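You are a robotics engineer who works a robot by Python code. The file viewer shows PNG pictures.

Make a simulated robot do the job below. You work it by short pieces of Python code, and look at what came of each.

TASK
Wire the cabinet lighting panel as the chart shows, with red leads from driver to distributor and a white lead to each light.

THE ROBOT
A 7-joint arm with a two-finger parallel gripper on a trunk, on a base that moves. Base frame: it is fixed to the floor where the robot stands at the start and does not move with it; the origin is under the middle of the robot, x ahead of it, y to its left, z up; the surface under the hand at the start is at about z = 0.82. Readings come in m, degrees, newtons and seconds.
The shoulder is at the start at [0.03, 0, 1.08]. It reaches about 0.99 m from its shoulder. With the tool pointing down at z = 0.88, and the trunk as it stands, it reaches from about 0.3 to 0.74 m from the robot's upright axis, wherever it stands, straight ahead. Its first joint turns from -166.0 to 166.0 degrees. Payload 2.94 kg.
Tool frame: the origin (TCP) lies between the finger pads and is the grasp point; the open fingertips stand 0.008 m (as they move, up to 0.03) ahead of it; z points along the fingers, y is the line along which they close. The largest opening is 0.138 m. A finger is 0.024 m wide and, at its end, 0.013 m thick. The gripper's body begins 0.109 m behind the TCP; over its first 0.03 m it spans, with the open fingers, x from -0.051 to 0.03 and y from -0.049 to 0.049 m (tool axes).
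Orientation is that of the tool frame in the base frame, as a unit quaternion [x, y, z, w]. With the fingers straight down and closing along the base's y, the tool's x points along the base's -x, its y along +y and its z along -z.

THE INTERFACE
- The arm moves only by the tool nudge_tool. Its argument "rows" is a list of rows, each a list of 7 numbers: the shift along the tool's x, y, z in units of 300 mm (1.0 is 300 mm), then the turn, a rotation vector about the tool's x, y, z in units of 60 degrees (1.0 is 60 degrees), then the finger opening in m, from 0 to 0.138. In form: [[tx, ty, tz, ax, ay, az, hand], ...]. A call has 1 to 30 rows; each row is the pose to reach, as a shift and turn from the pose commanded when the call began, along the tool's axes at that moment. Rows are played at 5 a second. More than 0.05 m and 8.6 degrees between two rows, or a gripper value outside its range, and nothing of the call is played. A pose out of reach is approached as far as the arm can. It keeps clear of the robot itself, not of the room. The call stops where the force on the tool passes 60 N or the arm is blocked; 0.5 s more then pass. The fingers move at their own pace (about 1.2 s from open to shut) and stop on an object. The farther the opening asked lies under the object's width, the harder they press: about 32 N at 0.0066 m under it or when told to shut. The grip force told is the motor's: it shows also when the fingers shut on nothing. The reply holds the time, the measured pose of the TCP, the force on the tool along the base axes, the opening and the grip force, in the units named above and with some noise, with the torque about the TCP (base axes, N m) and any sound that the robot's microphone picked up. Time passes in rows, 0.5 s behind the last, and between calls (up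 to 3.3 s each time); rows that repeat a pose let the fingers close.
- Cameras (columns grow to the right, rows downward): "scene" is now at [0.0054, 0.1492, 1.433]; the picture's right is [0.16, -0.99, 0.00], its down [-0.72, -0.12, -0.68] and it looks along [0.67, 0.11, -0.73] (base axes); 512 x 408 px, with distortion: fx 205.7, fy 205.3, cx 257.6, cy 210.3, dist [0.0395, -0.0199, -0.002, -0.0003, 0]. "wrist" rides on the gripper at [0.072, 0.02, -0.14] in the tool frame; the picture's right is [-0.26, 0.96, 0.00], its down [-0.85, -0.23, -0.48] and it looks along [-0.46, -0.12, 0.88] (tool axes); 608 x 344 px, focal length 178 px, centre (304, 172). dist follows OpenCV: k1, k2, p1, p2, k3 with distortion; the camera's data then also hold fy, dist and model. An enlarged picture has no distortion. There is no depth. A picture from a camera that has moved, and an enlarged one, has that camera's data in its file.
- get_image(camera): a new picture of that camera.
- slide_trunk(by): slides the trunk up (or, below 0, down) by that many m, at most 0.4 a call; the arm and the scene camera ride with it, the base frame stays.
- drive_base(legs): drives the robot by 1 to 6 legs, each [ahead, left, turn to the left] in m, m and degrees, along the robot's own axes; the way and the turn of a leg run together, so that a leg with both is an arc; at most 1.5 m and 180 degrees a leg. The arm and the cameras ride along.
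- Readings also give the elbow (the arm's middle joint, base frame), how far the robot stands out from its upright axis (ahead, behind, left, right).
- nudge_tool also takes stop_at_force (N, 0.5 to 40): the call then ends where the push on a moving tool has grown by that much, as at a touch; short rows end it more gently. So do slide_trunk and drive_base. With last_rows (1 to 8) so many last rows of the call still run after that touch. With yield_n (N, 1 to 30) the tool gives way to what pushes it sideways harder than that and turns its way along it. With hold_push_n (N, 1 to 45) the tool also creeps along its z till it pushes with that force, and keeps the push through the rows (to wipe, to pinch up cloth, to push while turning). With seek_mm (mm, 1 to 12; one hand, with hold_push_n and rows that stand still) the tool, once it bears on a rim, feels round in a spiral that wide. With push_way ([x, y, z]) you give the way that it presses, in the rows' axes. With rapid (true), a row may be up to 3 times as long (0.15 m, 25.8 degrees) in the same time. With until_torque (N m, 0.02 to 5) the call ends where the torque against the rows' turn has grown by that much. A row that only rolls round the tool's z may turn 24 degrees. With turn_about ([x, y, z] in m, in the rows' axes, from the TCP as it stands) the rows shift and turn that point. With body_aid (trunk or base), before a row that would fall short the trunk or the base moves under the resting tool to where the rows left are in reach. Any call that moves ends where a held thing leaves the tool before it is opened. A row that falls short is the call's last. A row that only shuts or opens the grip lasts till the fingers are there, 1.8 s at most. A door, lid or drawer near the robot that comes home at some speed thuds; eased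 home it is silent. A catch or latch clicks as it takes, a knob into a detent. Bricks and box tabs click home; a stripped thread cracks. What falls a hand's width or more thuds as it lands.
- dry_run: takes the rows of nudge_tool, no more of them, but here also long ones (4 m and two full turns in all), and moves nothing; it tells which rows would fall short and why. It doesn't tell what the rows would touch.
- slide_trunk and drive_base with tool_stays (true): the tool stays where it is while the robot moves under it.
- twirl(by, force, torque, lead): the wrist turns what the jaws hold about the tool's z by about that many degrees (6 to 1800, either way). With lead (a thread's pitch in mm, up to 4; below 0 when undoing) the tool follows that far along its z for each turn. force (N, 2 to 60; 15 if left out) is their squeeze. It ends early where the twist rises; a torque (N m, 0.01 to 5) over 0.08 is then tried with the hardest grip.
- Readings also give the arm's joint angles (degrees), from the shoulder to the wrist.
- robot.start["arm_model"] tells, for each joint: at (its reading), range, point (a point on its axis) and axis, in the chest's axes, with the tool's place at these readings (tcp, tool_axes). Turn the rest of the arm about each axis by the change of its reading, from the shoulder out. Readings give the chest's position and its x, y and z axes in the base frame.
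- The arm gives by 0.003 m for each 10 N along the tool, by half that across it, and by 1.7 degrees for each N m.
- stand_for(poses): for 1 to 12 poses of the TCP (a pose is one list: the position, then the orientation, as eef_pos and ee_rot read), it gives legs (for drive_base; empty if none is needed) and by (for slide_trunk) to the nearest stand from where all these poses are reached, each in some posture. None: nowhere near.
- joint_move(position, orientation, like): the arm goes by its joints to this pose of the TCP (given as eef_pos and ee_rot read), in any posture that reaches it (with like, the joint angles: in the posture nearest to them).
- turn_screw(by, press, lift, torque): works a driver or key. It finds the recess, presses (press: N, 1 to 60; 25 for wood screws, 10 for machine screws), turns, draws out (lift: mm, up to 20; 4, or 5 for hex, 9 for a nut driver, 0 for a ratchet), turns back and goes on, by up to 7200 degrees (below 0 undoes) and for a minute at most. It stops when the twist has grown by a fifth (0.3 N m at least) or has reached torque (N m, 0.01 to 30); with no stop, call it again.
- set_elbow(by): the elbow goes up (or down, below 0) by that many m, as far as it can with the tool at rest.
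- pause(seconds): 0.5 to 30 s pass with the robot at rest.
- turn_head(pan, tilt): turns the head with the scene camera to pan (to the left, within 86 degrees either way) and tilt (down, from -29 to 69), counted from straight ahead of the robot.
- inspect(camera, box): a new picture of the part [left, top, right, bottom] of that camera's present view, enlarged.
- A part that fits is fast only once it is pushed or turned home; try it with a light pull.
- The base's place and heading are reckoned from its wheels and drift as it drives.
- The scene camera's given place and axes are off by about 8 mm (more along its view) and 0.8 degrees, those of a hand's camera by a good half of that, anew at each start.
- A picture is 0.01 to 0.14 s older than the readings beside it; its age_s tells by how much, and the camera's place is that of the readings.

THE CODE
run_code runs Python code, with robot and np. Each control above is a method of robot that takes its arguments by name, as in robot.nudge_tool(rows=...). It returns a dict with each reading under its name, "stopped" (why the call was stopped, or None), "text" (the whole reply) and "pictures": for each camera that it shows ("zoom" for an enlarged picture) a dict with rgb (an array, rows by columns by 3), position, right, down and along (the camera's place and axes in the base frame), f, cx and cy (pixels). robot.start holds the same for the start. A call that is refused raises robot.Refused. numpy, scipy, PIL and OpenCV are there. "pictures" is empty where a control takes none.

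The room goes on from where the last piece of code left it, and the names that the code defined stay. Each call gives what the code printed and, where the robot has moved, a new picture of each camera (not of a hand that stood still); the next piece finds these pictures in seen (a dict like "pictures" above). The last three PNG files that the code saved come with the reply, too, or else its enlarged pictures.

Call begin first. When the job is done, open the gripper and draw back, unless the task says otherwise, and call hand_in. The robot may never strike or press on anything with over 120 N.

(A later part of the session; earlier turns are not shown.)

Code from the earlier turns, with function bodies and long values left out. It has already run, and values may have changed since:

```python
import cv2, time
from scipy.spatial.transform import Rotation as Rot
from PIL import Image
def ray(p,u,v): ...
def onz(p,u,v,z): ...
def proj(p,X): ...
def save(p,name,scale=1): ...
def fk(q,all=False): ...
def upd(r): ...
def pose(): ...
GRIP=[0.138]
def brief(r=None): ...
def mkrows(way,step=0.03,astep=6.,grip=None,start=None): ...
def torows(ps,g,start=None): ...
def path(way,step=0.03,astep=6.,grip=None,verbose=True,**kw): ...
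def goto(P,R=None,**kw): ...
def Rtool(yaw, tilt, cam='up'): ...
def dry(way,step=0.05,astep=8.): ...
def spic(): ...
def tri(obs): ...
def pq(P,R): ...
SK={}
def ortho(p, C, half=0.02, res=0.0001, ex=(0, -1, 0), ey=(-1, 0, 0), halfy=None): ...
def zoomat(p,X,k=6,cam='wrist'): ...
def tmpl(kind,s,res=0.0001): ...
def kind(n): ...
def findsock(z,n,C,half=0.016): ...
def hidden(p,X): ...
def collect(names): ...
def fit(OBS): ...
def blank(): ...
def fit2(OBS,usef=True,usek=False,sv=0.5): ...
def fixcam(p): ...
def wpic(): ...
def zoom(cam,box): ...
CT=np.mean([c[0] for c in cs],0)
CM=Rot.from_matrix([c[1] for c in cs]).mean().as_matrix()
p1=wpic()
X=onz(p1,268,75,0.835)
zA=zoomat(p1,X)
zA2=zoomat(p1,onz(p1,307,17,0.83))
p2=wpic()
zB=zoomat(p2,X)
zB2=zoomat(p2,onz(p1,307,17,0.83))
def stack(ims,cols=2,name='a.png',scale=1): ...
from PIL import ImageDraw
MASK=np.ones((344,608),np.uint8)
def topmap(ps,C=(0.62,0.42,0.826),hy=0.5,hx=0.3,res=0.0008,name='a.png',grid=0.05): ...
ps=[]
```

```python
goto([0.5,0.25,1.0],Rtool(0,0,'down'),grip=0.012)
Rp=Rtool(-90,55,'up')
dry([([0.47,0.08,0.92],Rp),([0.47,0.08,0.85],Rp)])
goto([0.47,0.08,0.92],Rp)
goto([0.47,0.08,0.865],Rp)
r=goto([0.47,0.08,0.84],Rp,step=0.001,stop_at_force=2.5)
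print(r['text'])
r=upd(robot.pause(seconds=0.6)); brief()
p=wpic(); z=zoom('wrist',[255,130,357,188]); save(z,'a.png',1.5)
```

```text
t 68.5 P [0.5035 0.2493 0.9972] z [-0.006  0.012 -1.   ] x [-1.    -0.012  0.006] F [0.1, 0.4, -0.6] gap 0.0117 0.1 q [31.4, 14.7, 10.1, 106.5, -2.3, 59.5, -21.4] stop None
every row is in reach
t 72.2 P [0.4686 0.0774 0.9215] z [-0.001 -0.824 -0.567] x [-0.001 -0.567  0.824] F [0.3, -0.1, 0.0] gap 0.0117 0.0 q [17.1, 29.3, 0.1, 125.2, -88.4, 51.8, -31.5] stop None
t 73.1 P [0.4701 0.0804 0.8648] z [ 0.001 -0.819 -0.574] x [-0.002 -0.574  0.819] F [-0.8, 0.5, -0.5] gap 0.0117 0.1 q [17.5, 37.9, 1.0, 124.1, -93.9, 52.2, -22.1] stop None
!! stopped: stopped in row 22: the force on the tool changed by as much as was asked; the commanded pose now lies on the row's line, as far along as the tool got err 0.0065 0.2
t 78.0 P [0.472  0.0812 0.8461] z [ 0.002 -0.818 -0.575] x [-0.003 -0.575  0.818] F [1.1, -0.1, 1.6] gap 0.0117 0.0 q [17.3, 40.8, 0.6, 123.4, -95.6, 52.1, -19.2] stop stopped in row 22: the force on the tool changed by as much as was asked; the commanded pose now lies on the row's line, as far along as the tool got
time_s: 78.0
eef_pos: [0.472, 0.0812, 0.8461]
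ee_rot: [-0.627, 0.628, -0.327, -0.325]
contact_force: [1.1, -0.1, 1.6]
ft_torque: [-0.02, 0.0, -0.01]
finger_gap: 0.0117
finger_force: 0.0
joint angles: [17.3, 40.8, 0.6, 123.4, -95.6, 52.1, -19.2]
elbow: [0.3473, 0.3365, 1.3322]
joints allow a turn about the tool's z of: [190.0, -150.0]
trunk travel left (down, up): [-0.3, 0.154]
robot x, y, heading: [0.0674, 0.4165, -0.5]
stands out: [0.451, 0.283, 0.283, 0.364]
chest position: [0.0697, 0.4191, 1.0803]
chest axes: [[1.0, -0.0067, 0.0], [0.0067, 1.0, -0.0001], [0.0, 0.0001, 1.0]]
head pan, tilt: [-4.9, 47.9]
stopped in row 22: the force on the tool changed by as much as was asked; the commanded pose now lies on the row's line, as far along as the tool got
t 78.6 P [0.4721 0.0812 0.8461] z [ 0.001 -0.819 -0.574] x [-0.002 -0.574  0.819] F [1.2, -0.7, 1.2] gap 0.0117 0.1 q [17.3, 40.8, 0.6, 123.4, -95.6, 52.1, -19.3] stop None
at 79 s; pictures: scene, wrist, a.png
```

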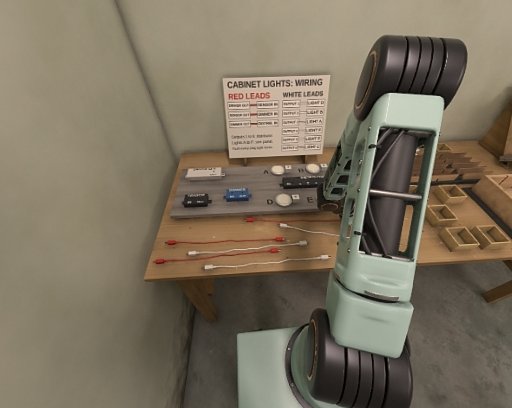

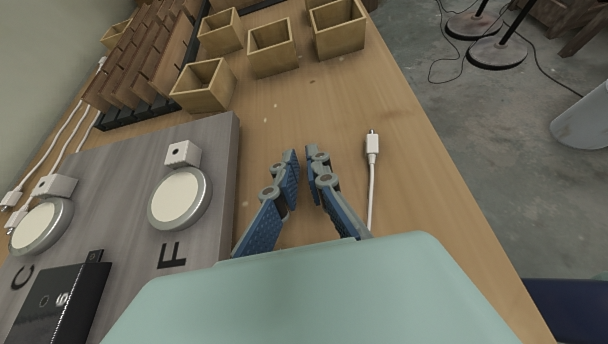

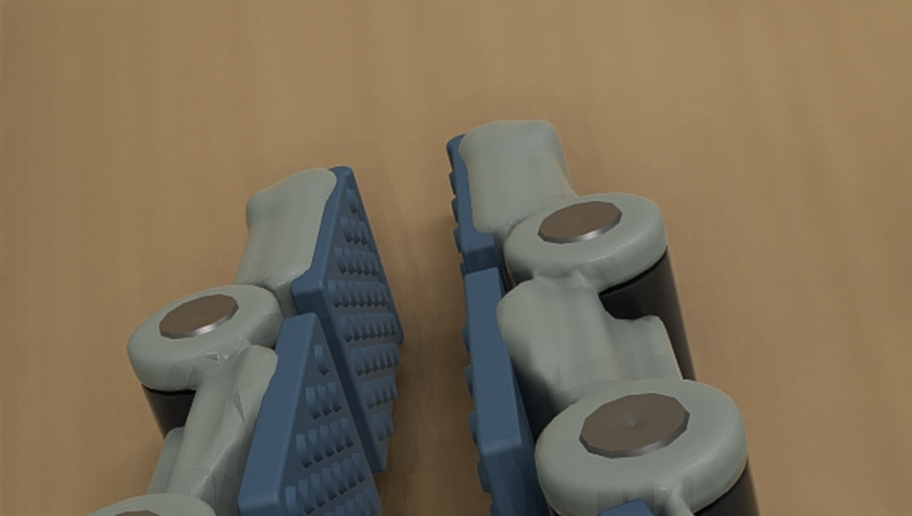

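```python
def toolpic(z):
    # the same picture with its camera given in the tool frame
    q=dict(z); q['position']=CT.copy(); q['right'],q['down'],q['along']=CM[:,0],CM[:,1],CM[:,2]; q['M']=CM; return q
zt=toolpic(z)
for u,v,ax,val in [(345,167,0,0.012),(403,338,0,-0.012),(452,137,0,0.012),(318,290,0,0.012),(385,470,0,-0.012)]:
    o,d=ray(zt,u/1.5,v/1.5); print(o+d*(val-o[ax])/d[ax])
# plug model: frame at the middle of the front face, X along the pin, Z "up"
PL=dict(L=0.024,W=0.012,H=0.012,r=0.0015,pin=0.0095,pr=0.00275)
def sph(n=60):
    i=np.arange(n)+.5; ph=np.arccos(1-2*i/n); th=np.pi*(1+5**.5)*i
    return np.vstack([np.c_[np.cos(th)*np.sin(ph),np.sin(th)*np.sin(ph),np.cos(ph)],np.eye(3),-np.eye(3)])
def ringp(x,r,n=24): t=np.arange(n)*2*np.pi/n; return np.c_[np.full(n,x),r*np.cos(t),r*np.sin(t)]
def parts(PL=PL):
    r=PL['r']
    body=np.vstack([np.array([x,y,zz])+r*sph(40) for x in(-r,-PL['L']+r) for y in(PL['W']/2-r,r-PL['W']/2) for zz in(PL['H']/2-r,r-PL['H']/2)])
    pr=PL['pr']
    pin=np.vstack([ringp(0,pr),ringp(PL['pin']-0.0028,pr),ringp(PL['pin']-0.0008,pr*0.7),ringp(PL['pin'],pr*0.3)])
    boot=np.vstack([ringp(-PL['L'],0.004),ringp(-PL['L']-0.010,0.0027)])
    return [body,pin,boot]
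PARTS=parts()
def projN(p,X):
    c=(X-p['position'])@np.array([p['right'],p['down'],p['along']]).T
    return np.c_[p['cx']+p['f']*c[:,0]/c[:,2],p['cy']+p['f']*c[:,1]/c[:,2]]
def hulls(p,O,Rm,PARTS_=None):
    return [cv2.convexHull(projN(p,O+a@Rm.T).astype(np.float32))[:,0,:] for a in (PARTS_ or PARTS)]
def samp(h,ds=3.):
    e=np.roll(h,-1,0)-h; l=np.linalg.norm(e,axis=1)+1e-9; cs=np.r_[0,np.cumsum(l)]
    s=np.arange(0,cs[-1],ds); k=np.searchsorted(cs,s,'right')-1
    t=e[k]/l[k,None]; return h[k]+t*(s-cs[k])[:,None],np.c_[t[:,1],-t[:,0]]
def inside(h,pts,m=1.0):
    e=np.roll(h,-1,0)-h; l=np.linalg.norm(e,axis=1)+1e-9
    n=np.c_[e[:,1],-e[:,0]]/l[:,None]
    if ((h.mean(0)-h[0])@n[0])>0: n=-n
    return (((pts[:,None,:]-h[None])*n[None]).sum(2)<m).all(1)
def outline(p,O,Rm,PARTS_=None,ds=3.):
    hs=hulls(p,O,Rm,PARTS_); P_=[];N_=[]
    for i,h in enumerate(hs):
        a,n=samp(h,ds); k=np.ones(len(a),bool)
        for j,g in enumerate(hs):
            if j!=i: k&=~inside(g,a)
        P_.append(a[k]);N_.append(n[k])
    return np.vstack(P_),np.vstack(N_)
def grads(p,sig):
    lab=cv2.cvtColor(np.array(p['rgb']).astype(np.uint8),cv2.COLOR_RGB2LAB).astype(np.float32); lab[...,1:]*=3
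    lab=cv2.GaussianBlur(lab,(0,0),sig)
    return cv2.Sobel(lab,cv2.CV_32F,1,0)/8*sig*2.5,cv2.Sobel(lab,cv2.CV_32F,0,1)/8*sig*2.5
def escore(G,pts,nr,cap=40):
    u=pts[:,0].astype(np.float32)[None]; v=pts[:,1].astype(np.float32)[None]
    gx=cv2.remap(G[0],u,v,cv2.INTER_LINEAR)[0]; gy=cv2.remap(G[1],u,v,cv2.INTER_LINEAR)[0]
    g=np.linalg.norm(gx*nr[:,:1]+gy*nr[:,1:],axis=1)
    return np.tanh(g/cap).mean()
from scipy.optimize import minimize
def fitpose(ps,fn,x0,scale,sigs=(5,2.5,1.2),starts=1,spread=1.5):
    x0=np.array(x0,float); scale=np.array(scale,float); rng=np.random.default_rng(0)
    x=np.zeros(len(x0))
    for si,sig in enumerate(sigs):
        Gs=[grads(p,sig) for p in ps]
        def f(t):
            o=fn(x0+t*scale)
            return -np.mean([escore(G,*outline(p,*o)) for p,G in zip(ps,Gs)])
        cands=[x]+([rng.normal(size=len(x))*spread for _ in range(starts*25)] if si==0 and starts>1 else [])
        cands=sorted(cands,key=f)[:starts]
        best=None
        for c in cands:
            s=minimize(f,c,method='Nelder-Mead',options=dict(initial_simplex=np.vstack([c,c+np.eye(len(c))*sig/6]),xatol=0.02,fatol=1e-4,maxfev=300))
            if best is None or s.fun<best.fun: best=s
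        x=best.x
    return x0+x*scale,-best.fun
def overlay(p,O,Rm,PARTS_=None,col=(0,255,0)):
    im=np.array(p['rgb']).astype(np.uint8).copy()
    for u,v in outline(p,O,Rm,PARTS_,ds=5.)[0]: cv2.circle(im,(int(round(u)),int(round(v))),0,col,-1); cv2.circle(im,(int(round(u))+1,int(round(v))),0,col,-1)
    return im
def Rz(a): return Rot.from_euler('z',a,degrees=True).as_matrix()
def flat(zc): return lambda x:(np.array([x[0],x[1],zc]),Rz(x[2]))
goto([0.47,0.08,0.90],Rp)
t0=time.time()
def fn(x):
    Q=dict(L=x[4],W=x[5],H=x[6],r=0.0015,pin=x[7],pr=0.00275)
    return np.array([x[0],x[1],x[3]]),Rz(x[2]),parts(Q)
x,sc=fitpose([zA,zB],fn,[0.432,0.349,-90,0.826,0.024,0.012,0.012,0.0095],[.001,.001,3,.001,.0005,.0005,.0005,.0005])
print(x,sc,time.time()-t0)
stack([overlay(q,*fn(x)) for q in(zA,zB)])
```

```text
[ 0.012  -0.0072  0.0248]
[-0.012  -0.0068  0.0253]
[0.012  0.0059 0.0257]
[ 0.012  -0.0082 -0.0092]
[-0.012  -0.0082 -0.0058]
t 79.6 P [0.4694 0.0798 0.9009] z [ 0.002 -0.817 -0.577] x [-0.003 -0.577  0.817] F [0.4, -0.5, 0.2] gap 0.0117 0.0 q [17.7, 32.1, 0.7, 125.1, -90.4, 51.6, -28.2] stop None
[  0.432    0.3482 -89.5961   0.826    0.0235   0.0117   0.012    0.0084] 0.7718290686607361 3.0043513774871826
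at 80 s; pictures: scene, wrist, a.png
```

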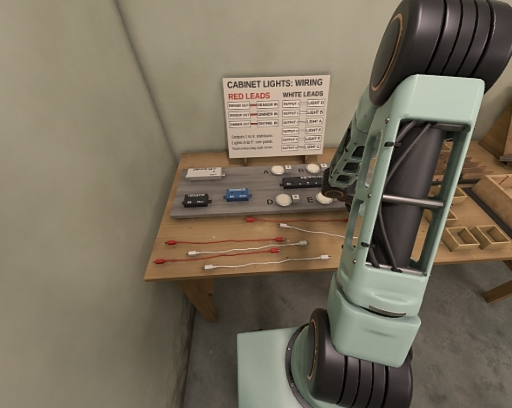

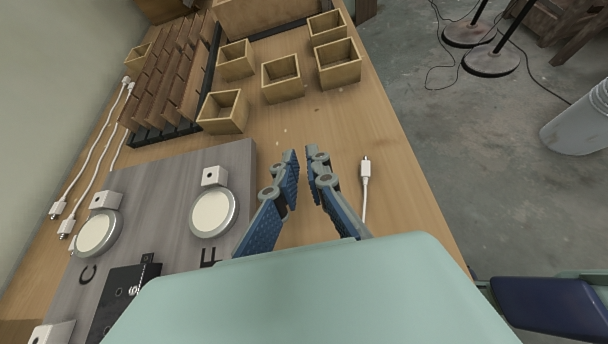

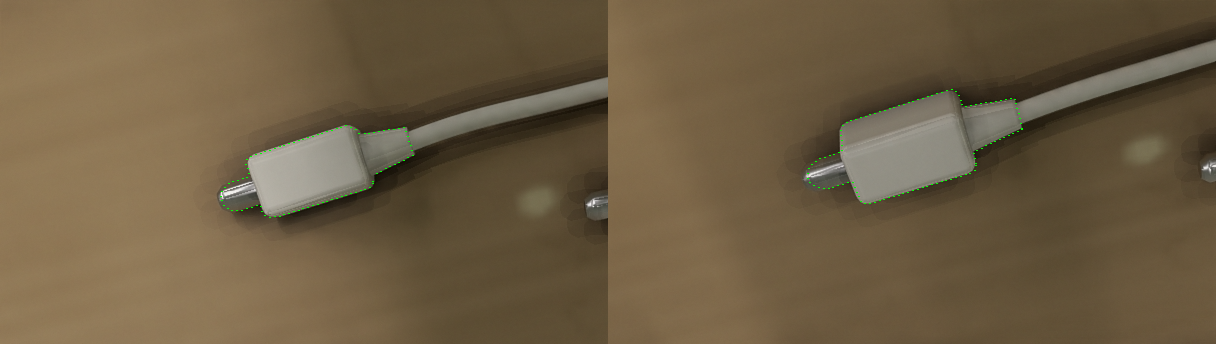

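```python
PL['pin']=0.009; PARTS=parts()
def RT(psi,t): return Rtool(psi,t,'up')
def psit(R=None):
    if R is None: R=pose()[1]
    y=R[:,1]; h=np.cross([0,0,1],y)   # heading of tool x when upright
    psi=np.degrees(np.arctan2(h[1],h[0]))%360
    h=h/np.linalg.norm(h); t=np.degrees(np.arctan2(R[:,2]@h,-R[2,2]))
    return psi,t
def interp(P1,psi1,t1,n=None,start=None,pivot=np.zeros(3)):
    if start is None: P0,R0_=pose(); psi0,t0=psit()
    else: P0,psi0,t0=start; R0_=RT(psi0,t0)
    n=n or int(max(1,np.ceil(np.hypot(psi1-psi0,t1-t0)/5.5),np.ceil(np.linalg.norm(np.array(P1)-P0)/0.028)))
    A=P0+R0_@pivot; B=np.array(P1)+RT(psi1,t1)@pivot; out=[]
    for s in np.arange(1,n+1)/n:
        R=RT(psi0+(psi1-psi0)*s,t0+(t1-t0)*s); out.append((A+(B-A)*s-R@pivot,R))
    return out
def mv(P,psi,t,**kw): return path(interp(P,psi,t),**kw)
def up(dz,**kw):
    P,R=pose(); return goto(P+[0,0,dz],R,**kw)
def fine(P,R,tol=0.0006,n=3,**kw):
    for i in range(n):
        P0,R0_=pose()
        if np.linalg.norm(P0-P)<tol and np.degrees(Rot.from_matrix(R0_.T@R).magnitude())<0.4: break
        r=path([(P,R),(P,R)],verbose=False,**kw)
        if r['stopped']: print('!!',r['stopped']); break
TILT=55.
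def graspP(O,yaw,tilt=TILT,clear=0.001,back=0.0035):
    # O: middle of the plug's front face; the fingertips' upper corner stays `back` behind that face
    t=np.radians(tilt); h=np.array([np.cos(np.radians(yaw)),np.sin(np.radians(yaw)),0])
    fx=0.0284*np.sin(t)+0.012*np.cos(t); dz=0.0284*np.cos(t)+0.012*np.sin(t)
    return np.array(O)-h*(fx+back)+np.array([0,0,-0.006+dz+clear])
def lookplug(O,yaw,k=5,starts=6,show=True,spread=1.5):
    p=wpic(); h=Rz(yaw)[:,0]; z=zoomat(p,np.array(O)-h*0.012,k)
    x,sc=fitpose([z],flat(O[2]),[O[0],O[1],yaw],[.002,.002,4],starts=starts,spread=spread)
    On=np.array([x[0],x[1],O[2]]); print('plug',On,round(x[2],1),'score',round(sc,2))
    im=overlay(z,On,Rz(x[2]))
    if show: stack([im],1)
    return On,x[2],im
O=np.array([0.479,0.812,0.826]); yaw=88
up(0.09,grip=0.04)
mv([0.48,0.5,1.0],180,0)
G=graspP(O,yaw); Pp=G+[0,-0.025,0.045]
dry(interp(Pp+[0,0,0.04],yaw,TILT)+[(G,RT(yaw,TILT))])
mv(Pp+[0,0,0.04],yaw,TILT)
goto(Pp,RT(yaw,TILT))
O,yaw,im=lookplug(O,yaw)
```

```text
t 80.7 P [0.4685 0.08   0.9898] z [ 0.003 -0.816 -0.578] x [-0.001 -0.578  0.816] F [-0.4, -0.4, 0.2] gap 0.0396 0.1 q [18.4, 19.4, 1.5, 124.0, -79.5, 52.8, -45.6] stop None
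t 85.1 P [0.4826 0.501  0.9989] z [ 0.002 -0.004 -1.   ] x [-1.     0.004 -0.002] F [0.3, 0.2, -0.1] gap 0.0396 0.1 q [0.8, 7.5, 14.5, 115.7, -2.4, 57.0, 14.8] stop None
every row is in reach
t 89.4 P [0.4763 0.753  0.9319] z [ 0.027  0.82  -0.571] x [0.024 0.571 0.821] F [0.3, -0.6, 0.4] gap 0.0396 0.0 q [9.6, 31.2, 30.8, 125.4, 79.8, 37.2, 36.1] stop None
t 90.3 P [0.479  0.7528 0.8908] z [ 0.03   0.817 -0.576] x [0.018 0.576 0.818] F [-0.1, 0.0, 0.2] gap 0.0396 0.1 q [9.2, 37.7, 30.5, 124.9, 83.8, 34.4, 27.4] stop None
plug [0.4803 0.8131 0.826 ] 86.0 score 0.79
at 90 s; pictures: scene, wrist, a.png
```

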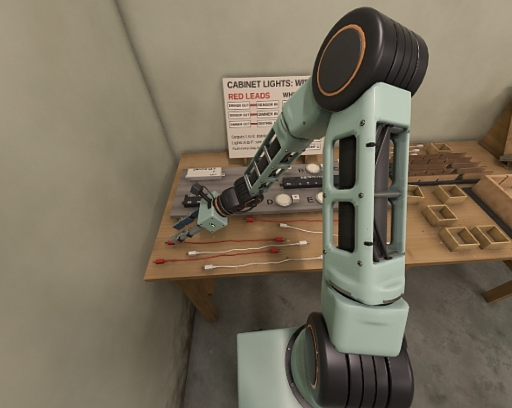

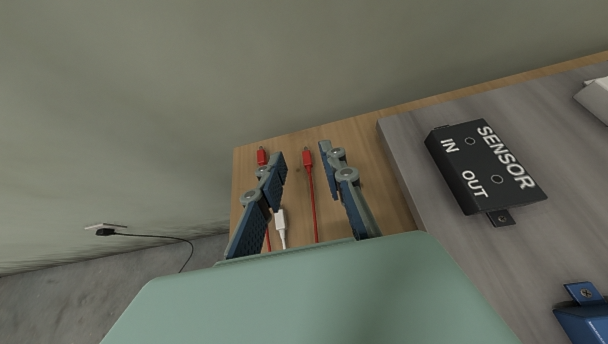

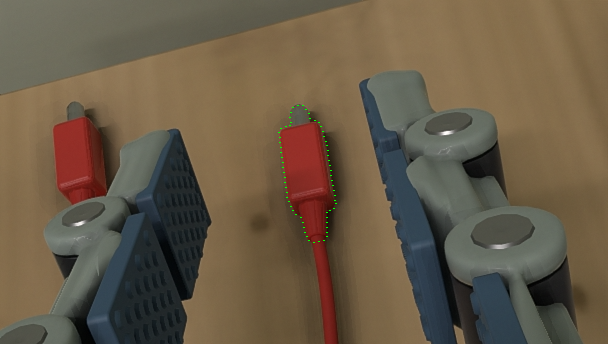

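```python
def setgrip(g,n=1):
    GRIP[0]=g; return upd(robot.nudge_tool(rows=[[0,0,0,0,0,0,g]]*n))
R=RT(yaw,TILT); G=graspP(O,yaw)
goto(G+[0,0,0.012],R,grip=0.03)
O,yaw,im1=lookplug(O,yaw,k=6,starts=1,show=False)
R=RT(yaw,TILT); G=graspP(O,yaw)
fine(G+[0,0,0.008],R)
r=goto(G,R,step=0.002,stop_at_force=3)
O,yaw,im2=lookplug(O,yaw,k=6,starts=1,show=False)
P,R=pose(); print('in tool',R.T@(O-P), 'G err',P-graspP(O,yaw))
r=setgrip(0.0,2); brief()
z0=zoom('wrist',[255,125,357,183])
stack([im1,im2,z0])
```

```text
t 91.3 P [0.4758 0.7783 0.8598] z [ 0.056  0.818 -0.573] x [0.043 0.571 0.82 ] F [0.2, 0.1, 0.2] gap 0.0296 0.0 q [7.6, 44.5, 33.1, 124.0, 95.2, 29.3, 16.3] stop None
plug [0.482  0.8135 0.826 ] 86.0 score 0.78
t 94.4 P [0.4793 0.7796 0.8478] z [ 0.058  0.817 -0.574] x [0.046 0.572 0.819] F [-0.5, -0.1, 0.8] gap 0.0296 0.1 q [7.1, 46.8, 32.4, 123.2, 97.2, 29.1, 13.4] stop None
plug [0.4809 0.8129 0.826 ] 86.0 score 0.77
in tool [ 0.0012 -0.0007  0.0398] G err [0.0007 0.0003 0.0007]
t 95.3 P [0.4813 0.7795 0.8455] z [ 0.06   0.812 -0.58 ] x [0.039 0.579 0.814] F [-1.1, -0.7, 0.2] gap 0.0119 31.9 q [6.9, 46.6, 32.4, 123.2, 97.5, 28.8, 13.0] stop None
at 95 s; pictures: scene, wrist, a.png
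```

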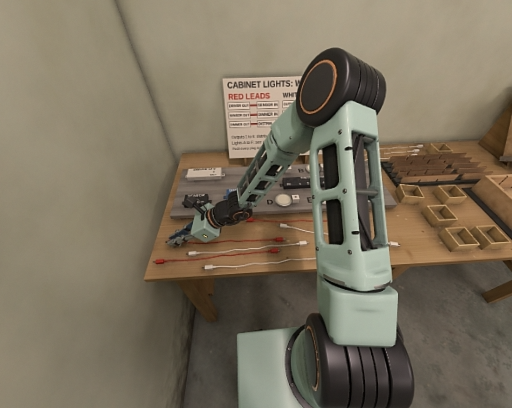

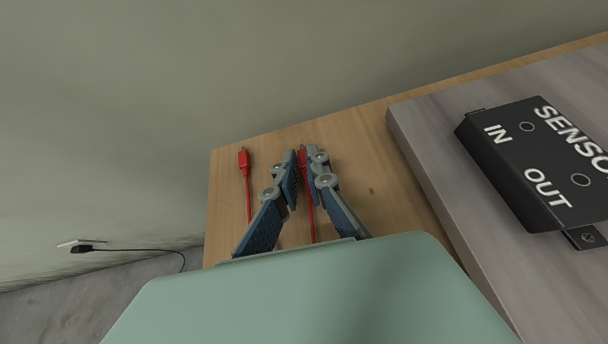

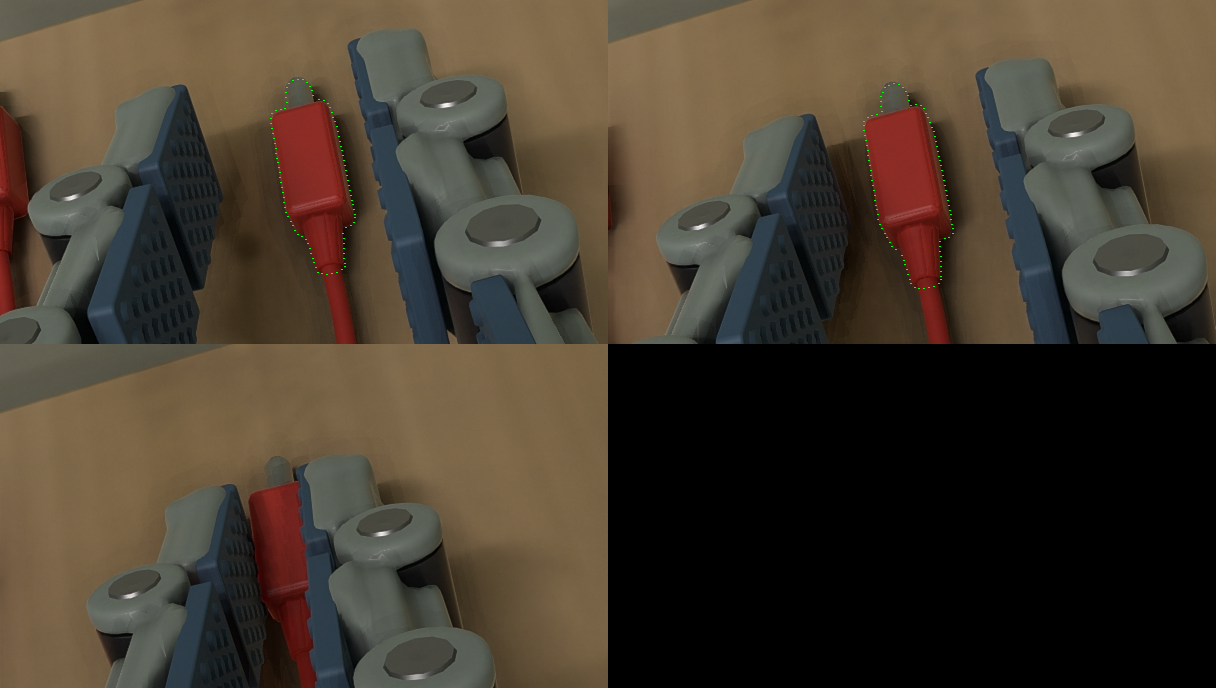

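```python
HB=[255,125,357,183]
OCC=np.array([[294,118],[296,150],[303,195],[306,260],[322,344],[608,344],[608,0],[330,90]],np.float32)
def Rhand(a):  # plug axes in the tool frame; a = angle between tool z and the pin
    a=np.radians(a); X=np.array([np.sin(a),0,np.cos(a)]); Z=np.array([np.cos(a),0,-np.sin(a)])
    return np.stack([X,np.cross(Z,X),Z],1)
def fithand(z,x0,free_depth=False,sigs=(3,1.5,1.0)):
    zt=toolpic(z); vd=np.array([x0[0],x0[1],x0[2]])-CT; vd/=np.linalg.norm(vd)
    e1=np.cross([0,1,0],vd); e1/=np.linalg.norm(e1); e2=np.cross(vd,e1)
    def pose_(t): return np.array(x0[:3])+(e1*t[0]+e2*t[1]+(vd*t[3] if free_depth else 0))*0.001, Rhand(x0[3]+t[2]*3)
    x=np.zeros(4 if free_depth else 3)
    for sig in sigs:
        G=grads(zt,sig)
        def f(t):
            a,n=outline(zt,*pose_(t),ds=2.)
            k=np.array([cv2.pointPolygonTest(OCC,(float(u),float(v)),False)<0 for u,v in a])
            return -escore(G,a[k],n[k])
        s=minimize(f,x,method='Nelder-Mead',options=dict(initial_simplex=np.vstack([x,x+np.eye(len(x))*sig/4]),xatol=0.02,fatol=1e-4)); x=s.x
    Oh,Rh=pose_(x)
    return np.r_[Oh,x0[3]+x[2]*3],-s.fun,overlay(zt,Oh,Rh)
P,R=pose(); h0=np.r_[R.T@(O-P),90-psit()[1]]; print(h0)
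h,sc,imA=fithand(z0,h0); print(h,sc)
h2,sc,_=fithand(z0,h0,True); print(h2,sc)
up(0.05,step=0.01)
P,R=pose()
mv([0.52,0.74,0.93],120,10)
mv([0.56,0.72,0.93],160,-35)
z1=zoom('wrist',HB)
h3,sc,imB=fithand(z1,h); print(h3,sc)
h2,sc,_=fithand(z1,h,True); print(h2,sc)
s=spic(); zs=zoomat(s,[0.52,0.65,0.86],3,'scene')
stack([imA,imB]); save(zs,'b.png',1.5)
```

```text
[ 0.0034 -0.0028  0.0384 35.4854]
[ 0.0014 -0.0006  0.0379 28.7405] 0.6132306456565857
[ 0.0011 -0.0009  0.0394 31.4543] 0.5896233916282654
t 96.8 P [0.4796 0.7802 0.8969] z [ 0.062  0.813 -0.579] x [0.041 0.578 0.815] F [-0.2, 0.2, 0.6] gap 0.0119 32.1 q [8.1, 38.4, 34.3, 124.5, 90.5, 29.6, 25.3] stop None
t 99.6 P [0.5206 0.7393 0.9291] z [-0.086  0.158 -0.984] x [-0.488  0.854  0.18 ] F [-0.9, 0.0, -0.1] gap 0.0119 32.0 q [-30.0, 31.8, 3.4, 93.1, 10.4, 55.0, 86.7] stop None
t 102.5 P [0.5619 0.7217 0.9313] z [ 0.54  -0.193 -0.819] x [-0.773  0.272 -0.573] F [1.0, 0.2, -0.3] gap 0.0119 31.9 q [-59.8, 29.6, -13.9, 106.4, -43.0, 38.7, 100.3] stop None
[ 0.0021 -0.0007  0.0382 34.4558] 0.538680911064148
[ 0.002  -0.0007  0.0384 33.8822] 0.538788914680481
at 102 s; pictures: scene, wrist, a.png, b.png
```

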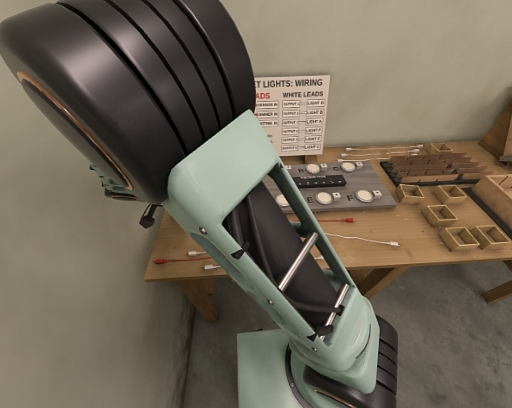

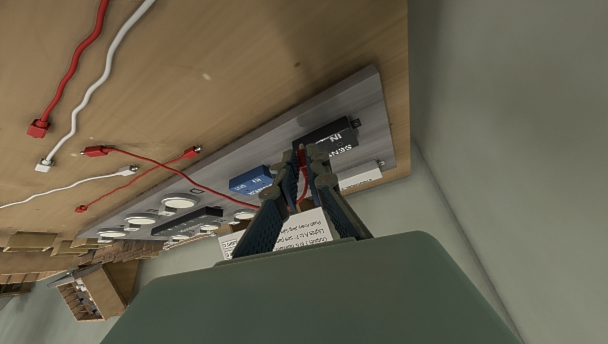

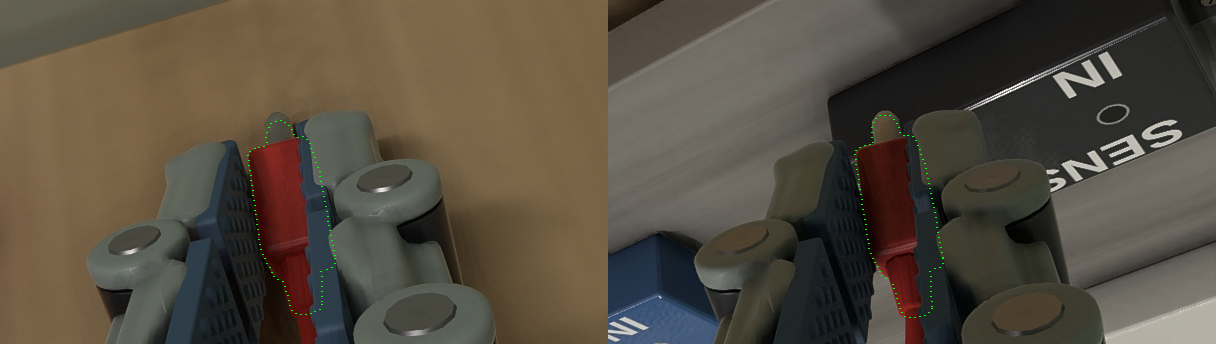

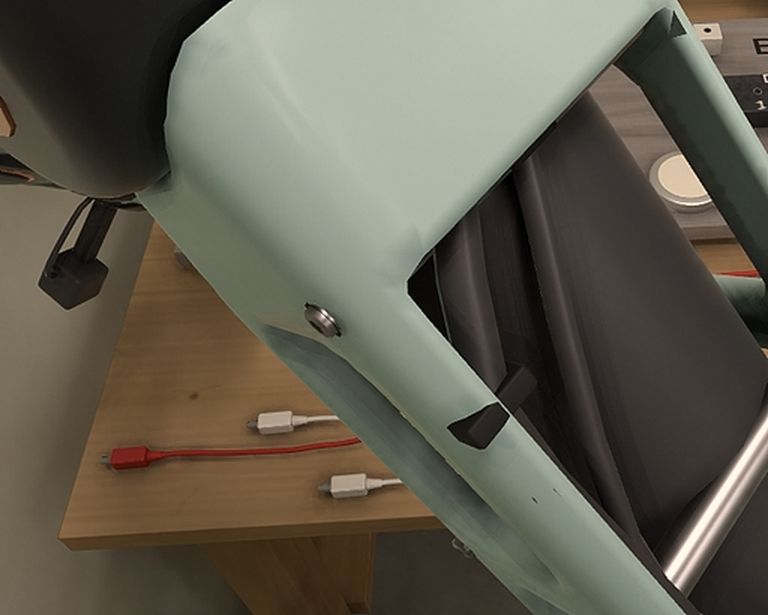

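```python
def outline(p,O,Rm,PARTS_=None,ds=3.):
    hs=hulls(p,O,Rm,PARTS_); P_=[];N_=[]
    behind=(p['position']-O)@Rm[:,0]<-0.002
    for i,h in enumerate(hs):
        a,n=samp(h,ds/1.7 if i==1 else ds); k=np.ones(len(a),bool)
        for j,g in enumerate(hs):
            if j!=i and not(behind and i==0 and j==1): k&=~inside(g,a)
        P_.append(a[k]);N_.append(n[k])
    return np.vstack(P_),np.vstack(N_)
from matplotlib.path import Path as MPath
```

```text
Traceback (most recent call last):
  File "code26", line 11, in <module>
    from matplotlib.path import Path as MPath
ModuleNotFoundError: No module named 'matplotlib'
at 102 s; pictures: none, as the robot has not moved
```

```python
OCCM=np.ones((344,608),np.uint8); cv2.fillPoly(OCCM,[np.array([[292,116],[294,150],[301,195],[304,260],[320,344],[608,344],[608,0],[330,90]],np.int32)],0)
def handpose(b,t):
    # b: (x,y,z,angle) at the grasp; t: slide along the pin (mm), sideways (mm), pitch about the pad's middle (deg), across (mm)
    R1=Rhand(b[3]); c=np.array(b[:3])+R1@np.array([-0.017+t[0]*1e-3,0,0.002+t[3]*1e-3])+np.array([0,t[1]*1e-3,0])
    R2=Rhand(b[3]+t[2]); return c-R2@np.array([-0.017,0,0.002]),R2
def fithand(z,b,free=(0,1,2),rng=((-3,3),(-3,3),(-6,6),(-1,1)),pen=0.0):
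    zt=toolpic(z); G=grads(zt,1.2); G2=grads(zt,2.5); free=list(free)
    def full(x): t=np.zeros(4); t[free]=x; return t
    def f(x,G):
        a,n=outline(zt,*handpose(b,full(x)),ds=2.)
        k=OCCM[np.clip(a[:,1].astype(int),0,343),np.clip(a[:,0].astype(int),0,607)]>0
        return -escore(G,a[k],n[k],cap=22)
    r_=np.random.default_rng(0); lo=np.array([rng[i][0] for i in free]); hi=np.array([rng[i][1] for i in free])
    c=[np.zeros(len(free))]+[r_.uniform(lo,hi) for _ in range(60*len(free))]
    c=sorted(c,key=lambda x:f(x,G2))[:5]; best=None
    for x in c:
        s=minimize(f,x,args=(G,),method='Nelder-Mead',options=dict(initial_simplex=np.vstack([x,x+np.diag((hi-lo)/12)]),xatol=0.03,fatol=2e-4))
        if best is None or s.fun<best.fun: best=s
    t=full(best.x); Oh,Rh=handpose(b,t)
    return np.r_[Oh,b[3]+t[2]],t,-best.fun,overlay(zt,Oh,Rh)
# grasp-time pose: mean of the TCP-based and the camera-based reading
Pg=np.array([0.4813,0.7795,0.8455]); Rg=z0['M']@CM.T; Pc=z0['position']-Rg@CT
print(Pg,Pc); Pm=(Pg+Pc)/2
b=np.r_[Rg.T@(O-Pm),90-psit(Rg)[1]]; b[1]=-0.0006; print(b)
ims=[]
for zz,fr in[(z0,(0,1)),(z1,(0,1)),(z0,(0,1,2)),(z1,(0,1,2)),(z0,(0,1,2,3)),(z1,(0,1,2,3))]:
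    h,t,sc,im=fithand(zz,b,fr); print(h,t,sc); ims.append(im[90:330,220:360])
stack(ims,6,scale=1.7)
```

```text
[0.4813 0.7795 0.8455] [0.4827 0.7795 0.8464]
[ 0.003  -0.0006  0.0386 35.4399]
[ 0.0023 -0.0005  0.0376 35.4399] [-1.1715  0.0998  0.      0.    ] 0.772580087184906
[ 0.0024 -0.0006  0.0378 35.4399] [-1.0358  0.0216  0.      0.    ] 0.7658773064613342
[ 0.0025 -0.0005  0.0374 36.3537] [-1.2964  0.1023  0.9138  0.    ] 0.7762412428855896
[ 0.0028 -0.0005  0.0373 37.4136] [-1.2845  0.0798  1.9737  0.    ] 0.7856249809265137
[ 0.005   0.0005  0.0305 35.886 ] [-5.4903  1.0757  0.4461  6.163 ] 0.8182750940322876
[ 0.0032 -0.0004  0.0361 37.803 ] [-2.0006  0.2446  2.3631  0.9325] 0.7970879673957825
at 102 s; pictures: a.png
```

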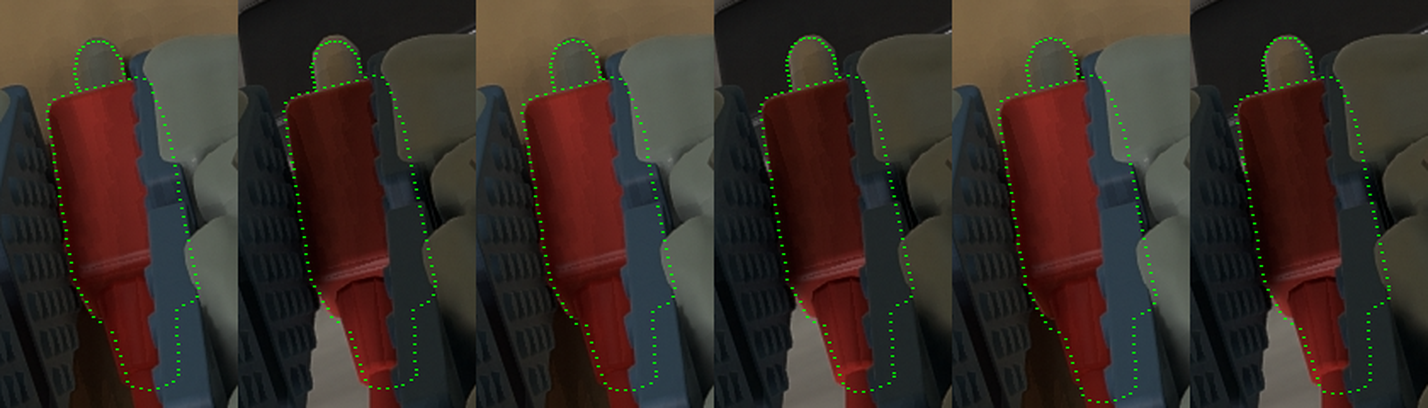

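```python
ZS=0.8724
for n in SK: SK[n]=np.array([SK[n][0],SK[n][1],ZS])
print(np.linalg.norm(SK['senI']-SK['senO']),np.linalg.norm(SK['dimI']-SK['dimO']),np.degrees(np.arctan2(*(SK['senI']-SK['senO'])[:2])),np.degrees(np.arctan2(*(SK['dIN']-SK['d6'])[:2])))
USED=set()
def camtool(p):
    R=p['M']@CM.T; return p['position']-R@CT,R
def locate(target=None,maxn=6,half=0.009,prior=0.001,thr=0.8,verbose=True):
    p=wpic(); c=[n for n in SK if n not in USED and not hidden(p,SK[n]) and (SK[n]-p['position'])@p['along']>0.03]
    c=sorted(c,key=lambda n:np.linalg.norm(SK[n]-(SK[target] if target else p['position'])))
    A=np.eye(3)/prior**2; bb=np.zeros(3); got=[]; rays=[]
    for n in c[:maxn+3]:
        if len(got)>=maxn: break
        d=SK[n]-p['position']
        if -d[2]/np.linalg.norm(d)<0.28: continue
        z=zoomat(p,SK[n]); X,sc,s,im=findsock(z,n,SK[n],half)
        if sc<thr: continue
        d=X-p['position']; L=np.linalg.norm(d); d/=L; M=np.eye(3)-np.outer(d,d); w=1/(0.00012*L/0.2+0.001*np.linalg.norm(SK[n]-SK[target]) if target else 0.0002)**2
        A+=w*M; bb+=w*M@(SK[n]-p['position']); got.append((n,round(sc,2))); rays.append((n,M))
    dl=np.linalg.solve(A,bb)
    if verbose: print('seen',got,'shift mm',(dl*1000).round(2),'res',[round(float(np.linalg.norm(M@(SK[n]-p['position']-dl)))*1000,2) for n,M in rays])
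    return p,dl,got
def pinpose(P,R,h): return P+R@h[:3], R@Rhand(h[3])[:,0]
def hoverpose(n,psi,h,gap):
    R=RT(psi,-h[3]); return SK[n]+np.array([0,0,0.009+gap])-R@h[:3],R
def align(n,psi,h,gap=0.005,it=3,tol=0.0004):
    for i in range(it):
        p,dl,got=locate(n)
        Pc,Rc=camtool(p); O_,ax=pinpose(Pc+dl,Rc,h); tip=O_+0.009*ax
        e=SK[n]+[0,0,gap]-tip; print('tip error mm',(e*1000).round(2),'axis',ax.round(3))
        if np.linalg.norm(e[:2])<tol and abs(e[2])<0.0015 or i==it-1: break
        P,R=pose(); path([(P+e,R)]*3,verbose=False)
    return e
h=np.array([0.0027,-0.0005,0.0374,36.5]); psi=165
P,R=hoverpose('senI',psi,h,0.006)
goto(P+[0,0,0.025],R,step=0.012)
fine(P,R)
e=align('senI',psi,h); brief()
z1=zoom('wrist',HB); h1,t,sc,im=fithand(z1,b); print(h1,t,sc); stack([im],1,scale=1.5)
```

```text
0.03981044263835445 0.039974182717795195 2.221900596582987 2.3095954397866203
t 104.1 P [0.6185 0.7484 0.9432] z [ 0.575 -0.157 -0.803] x [-0.775  0.211 -0.596] F [-0.2, 0.5, -0.5] gap 0.0119 31.5 q [-55.1, 34.5, -12.0, 95.8, -41.5, 39.1, 91.5] stop None
seen [('senI', 0.88), ('senO', 0.94), ('dimI', 0.93), ('drv', 0.88), ('dimO', 0.93)] shift mm [ 0.97 -0.24  0.63] res [0.07, 0.16, 0.16, 0.31, 0.17]
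tip error mm [-0.05 -0.04 -2.07] axis [ 0.    -0.001 -1.   ]
seen [('senI', 0.85), ('senO', 0.97), ('dimI', 0.94), ('drv', 0.89), ('dimO', 0.94)] shift mm [ 0.6  -0.39 -0.82] res [0.12, 0.11, 0.29, 0.11, 0.32]
tip error mm [-0.16 -0.16  0.04] axis [ 0.001 -0.001 -1.   ]
t 106.9 P [0.6179 0.7501 0.9187] z [ 0.576 -0.153 -0.803] x [-0.777  0.204 -0.596] F [0.3, 0.1, 0.8] gap 0.0119 31.5 q [-55.9, 37.0, -13.0, 96.6, -42.9, 36.2, 94.0] stop None
[ 0.0027 -0.0006  0.0371 37.5277] [-1.4112  0.0231  2.0878  0.    ] 0.661895751953125
at 107 s; pictures: scene, wrist, a.png
```

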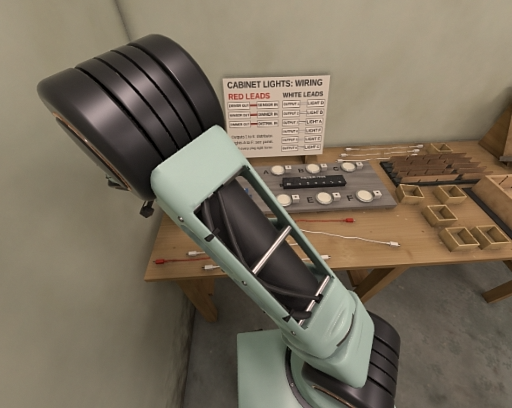

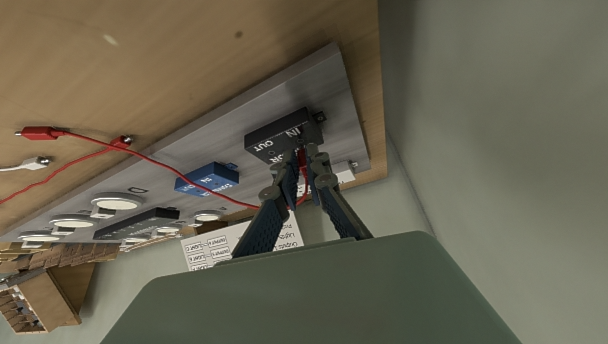

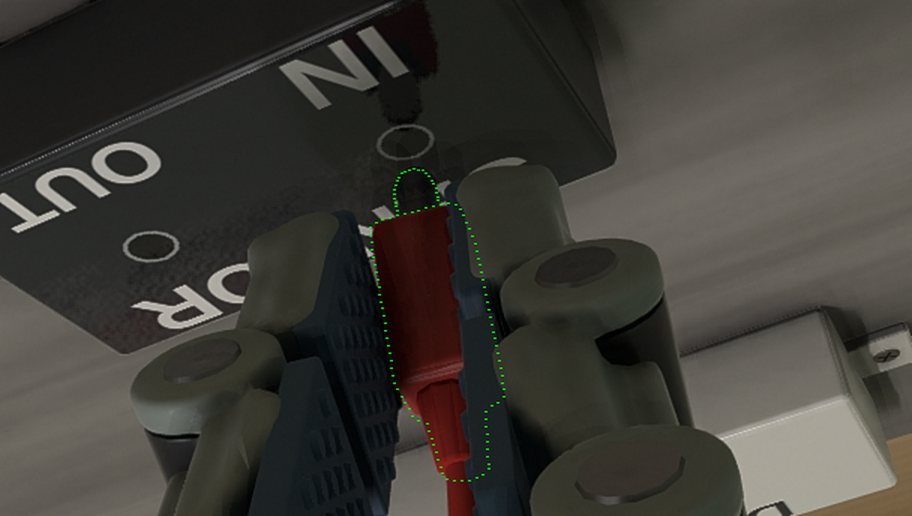

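```python
def rel(d,n=3,**kw):
    P,R=pose(); row=list(map(float,R.T@np.array(d,float)/0.3))+[0,0,0,GRIP[0]]
    return upd(robot.nudge_tool(rows=[row]*n,**kw))
def extra(r):
    known={'stopped','text','time_s','eef_pos','ee_rot','contact_force','ft_torque','finger_gap','finger_force','joint angles','elbow','trunk travel left (down, up)','robot x, y, heading','stands out','chest position','chest axes','head pan, tilt','pictures',"joints allow a turn about the tool's z of",'taken'}
    return {k:v for k,v in r.items() if k not in known}
P0=pose()[0]
for i in range(12):
    r=rel([0,0,-0.0015],4)
    F=np.array(r['contact_force']); print(((pose()[0]-P0)*1000).round(1),F,r['ft_torque'],r['finger_gap'],r['stopped'],extra(r))
    if F[2]>18 or np.linalg.norm(F[:2])>8: break
z1=zoom('wrist',HB); stack([z1],1,scale=1.5)
```

```text
[-1.2 -1.1 -1.7] [-0.5  0.4  0.6] [0.04, -0.02, 0.0] 0.0119 None {'mean force': [-0.05, 0.17, 0.21]}
[-0.6 -0.7 -3.6] [-0.3  0.7 -0.3] [0.02, 0.02, -0.02] 0.0119 None {'mean force': [-0.07, 0.18, 0.04]}
[-1.  -0.6 -5.4] [-1.  -0.7  0.4] [-0.03, 0.05, 0.01] 0.0119 None {'mean force': [-0.66, -0.29, 0.49]}
[-0.5 -2.1 -6.6] [ 0.  -0.4  2.8] [-0.01, -0.01, 0.03] 0.0119 None {'mean force': [-0.4, -0.25, 1.99]}
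[-0.7  0.2 -6.7] [-0.2  0.4  3.4] [-0.03, -0.04, -0.01] 0.0119 None {'mean force': [0.21, -0.23, 3.36]}
[-0.8  0.2 -7.2] [ 0.4 -0.1  5.1] [-0.05, -0.09, 0.03] 0.0119 None {'mean force': [0.12, 0.04, 4.11]}
[-1.6 -0.6 -8.8] [-1.2 -0.5  6.1] [0.01, -0.06, 0.0] 0.0119 None {'mean force': [-1.39, -0.06, 5.28]}
[-1.2  0.3 -8.6] [-1.4 -0.2  7.3] [-0.05, -0.1, 0.01] 0.0119 None {'mean force': [-1.42, 0.07, 7.43]}
[-1.3  0.3 -9. ] [-0.1 -0.4  8.8] [-0.05, -0.12, -0.01] 0.0119 None {'mean force': [-0.49, -0.62, 9.12]}
[ -1.   -0.5 -10.4] [-2.1 -0.3 10.1] [-0.08, -0.11, -0.02] 0.0119 None {'mean force': [-2.21, -0.16, 10.43]}
[ -0.3   1.  -12.1] [0.1 0.9 7.7] [-0.01, -0.13, 0.0] 0.0119 None {'mean force': [-0.12, -0.29, 8.06], 'heard': 'snap'}
[ -0.8  -0.3 -13.1] [-2.1  0.   7.6] [-0.08, -0.07, -0.05] 0.0119 None {'mean force': [-2.27, -0.22, 8.06]}
at 118 s; pictures: scene, wrist, a.png
```

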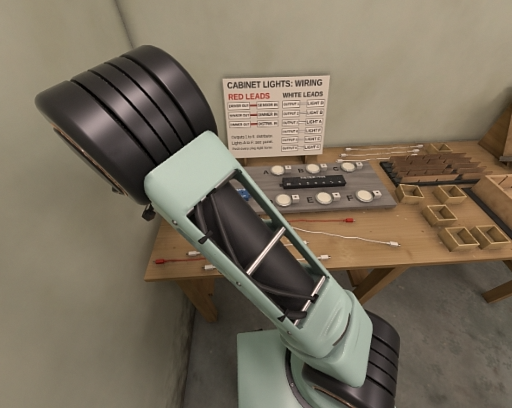

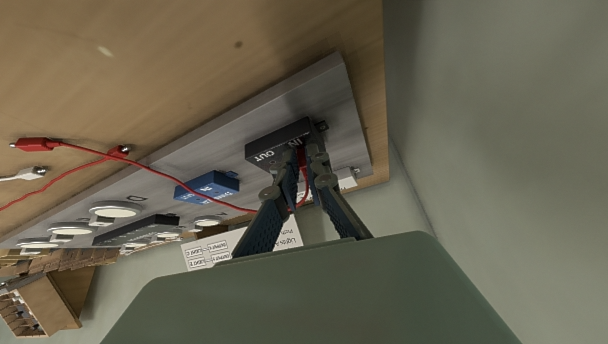

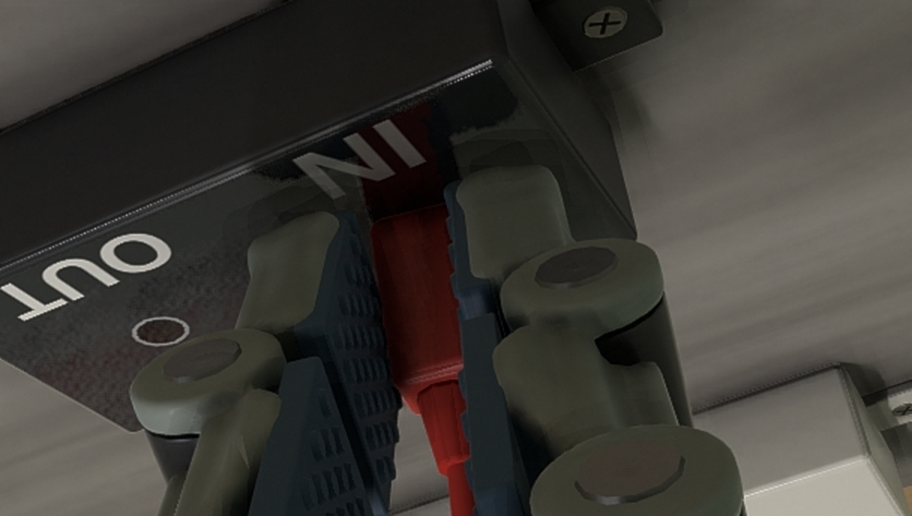

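```python
def depth(n,b):
    p,dl,got=locate(n,verbose=False); z1=zoom('wrist',HB); h1,t,sc,im=fithand(z1,b)
    Pc,Rc=camtool(p); O_,ax=pinpose(Pc+dl,Rc,h1)
    print('face rel socket mm',((O_-SK[n])*1000).round(2),'axis',ax.round(3),'t',t.round(2),'sc',round(sc,2),len(got)); return im
USED.add('senI')
im=depth('senI',b)
for i in range(4):
    r=rel([0,0,-0.0015],4)
    F=np.array(r['contact_force']); print(((pose()[0]-P0)*1000).round(1),F,r['ft_torque'],r['finger_gap'],r['stopped'],extra(r))
    depth('senI',b)
    if F[2]>16 or np.linalg.norm(F[:2])>8: break
z1=zoom('wrist',HB); stack([z1],1,scale=1.5)
```

```text
face rel socket mm [-2.05  0.4  -1.92] axis [-0.089  0.025 -0.996] t [ 1.32 -0.37  6.56  0.  ] sc 0.41 3
[ -1.   -0.3 -13.3] [-1.2  0.2 10.3] [-0.09, -0.19, 0.0] 0.0119 None {'mean force': [-1.31, -0.38, 10.43]}
face rel socket mm [-1.3   0.46 -1.46] axis [-0.038  0.012 -0.999] t [ 0.92 -0.21  3.73  0.  ] sc 0.46 3
[ -1.   -0.2 -13.4] [-2.4 -0.9 12. ] [-0.12, -0.17, -0.04] 0.0119 None {'mean force': [-2.54, -0.8, 12.8]}
face rel socket mm [-0.67  0.33 -1.4 ] axis [-0.003  0.002 -1.   ] t [ 0.83 -0.16  1.64  0.  ] sc 0.49 3
[ -1.1  -0.1 -13.5] [-3.5 -1.  16.3] [-0.14, -0.23, -0.02] 0.0119 None {'mean force': [-3.27, -0.81, 16.42]}
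face rel socket mm [-1.35  0.44 -1.78] axis [-0.057  0.017 -0.998] t [ 0.86 -0.2   5.1   0.  ] sc 0.46 3
at 120 s; pictures: scene, wrist, a.png
```

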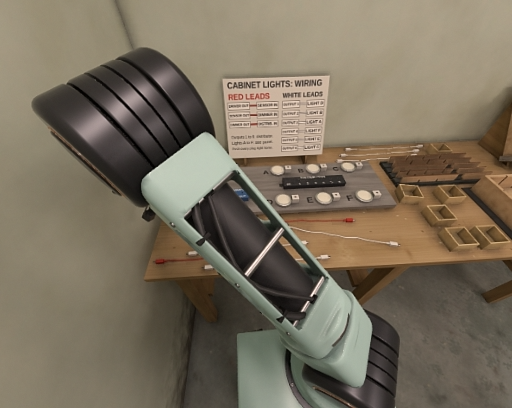

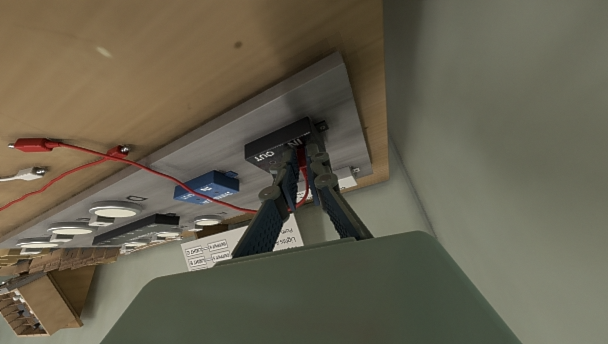

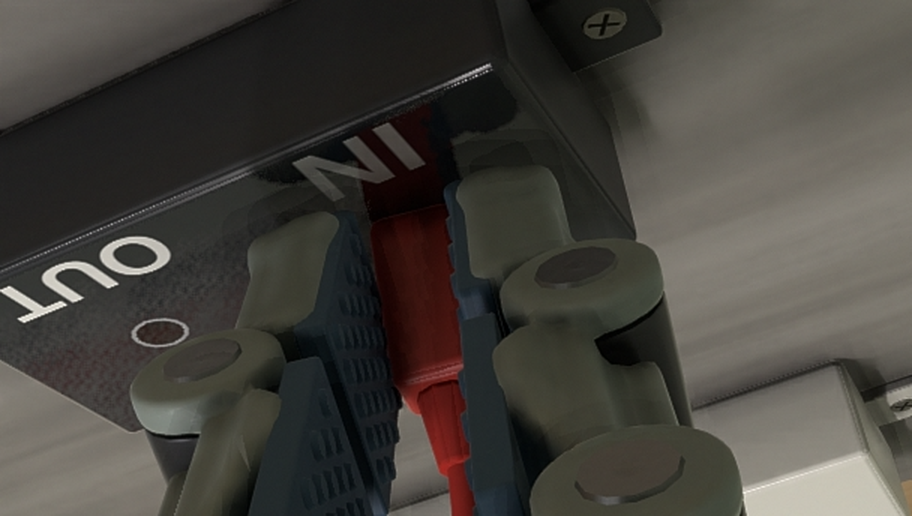

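```python
def mf(r): return np.array(r.get('mean force',r['contact_force']),float)
def unload(target=0.0,tol=1.0):
    for i in range(8):
        r=rel([0,0,0],4) if i==0 else r
        F=mf(r)
        if abs(F[2]-target)<tol: break
        r=rel([F[0]*0.00015,F[1]*0.00015,np.clip((F[2]-target)*0.0004,-0.004,0.004)],4)
    return mf(r),r
def release(pull=-2.5,opening=0.024,back=0.06):
    F,r=unload(0); z0_=pose()[0][2]
    F2,r=unload(pull,0.6); print('unloaded',F,'pull',F2,'rise mm',round((pose()[0][2]-z0_)*1000,1),r.get('heard'))
    F,r=unload(2.0,1.2)
    setgrip(opening,2)
    P,R=pose()
    r=goto(P-R[:,2]*back,R,step=0.005,stop_at_force=4)
release()
P,R=pose(); goto(P-R[:,2]*0.04+[0,0,0.02],R,step=0.015,grip=0.05)
p=wpic(); z=zoomat(p,SK['senI']+[0,0,0.015],4); stack([z],1)
```

```text
unloaded [0.86 0.33 0.39] pull [ 0.22  0.36 -1.96] rise mm 0.1 None
t 131.3 P [0.5828 0.7584 0.9515] z [ 0.574 -0.15  -0.805] x [-0.778  0.208 -0.594] F [-0.3, -0.2, -0.2] gap 0.0238 0.0 q [-59.5, 31.5, -12.8, 99.6, -42.0, 40.2, 94.6] stop None
t 132.6 P [0.5591 0.7646 1.0035] z [ 0.575 -0.149 -0.805] x [-0.778  0.206 -0.594] F [-0.2, 0.2, 0.3] gap 0.0501 0.0 q [-61.0, 25.5, -11.3, 99.1, -39.9, 46.9, 91.6] stop None
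at 133 s; pictures: scene, wrist, a.png
```

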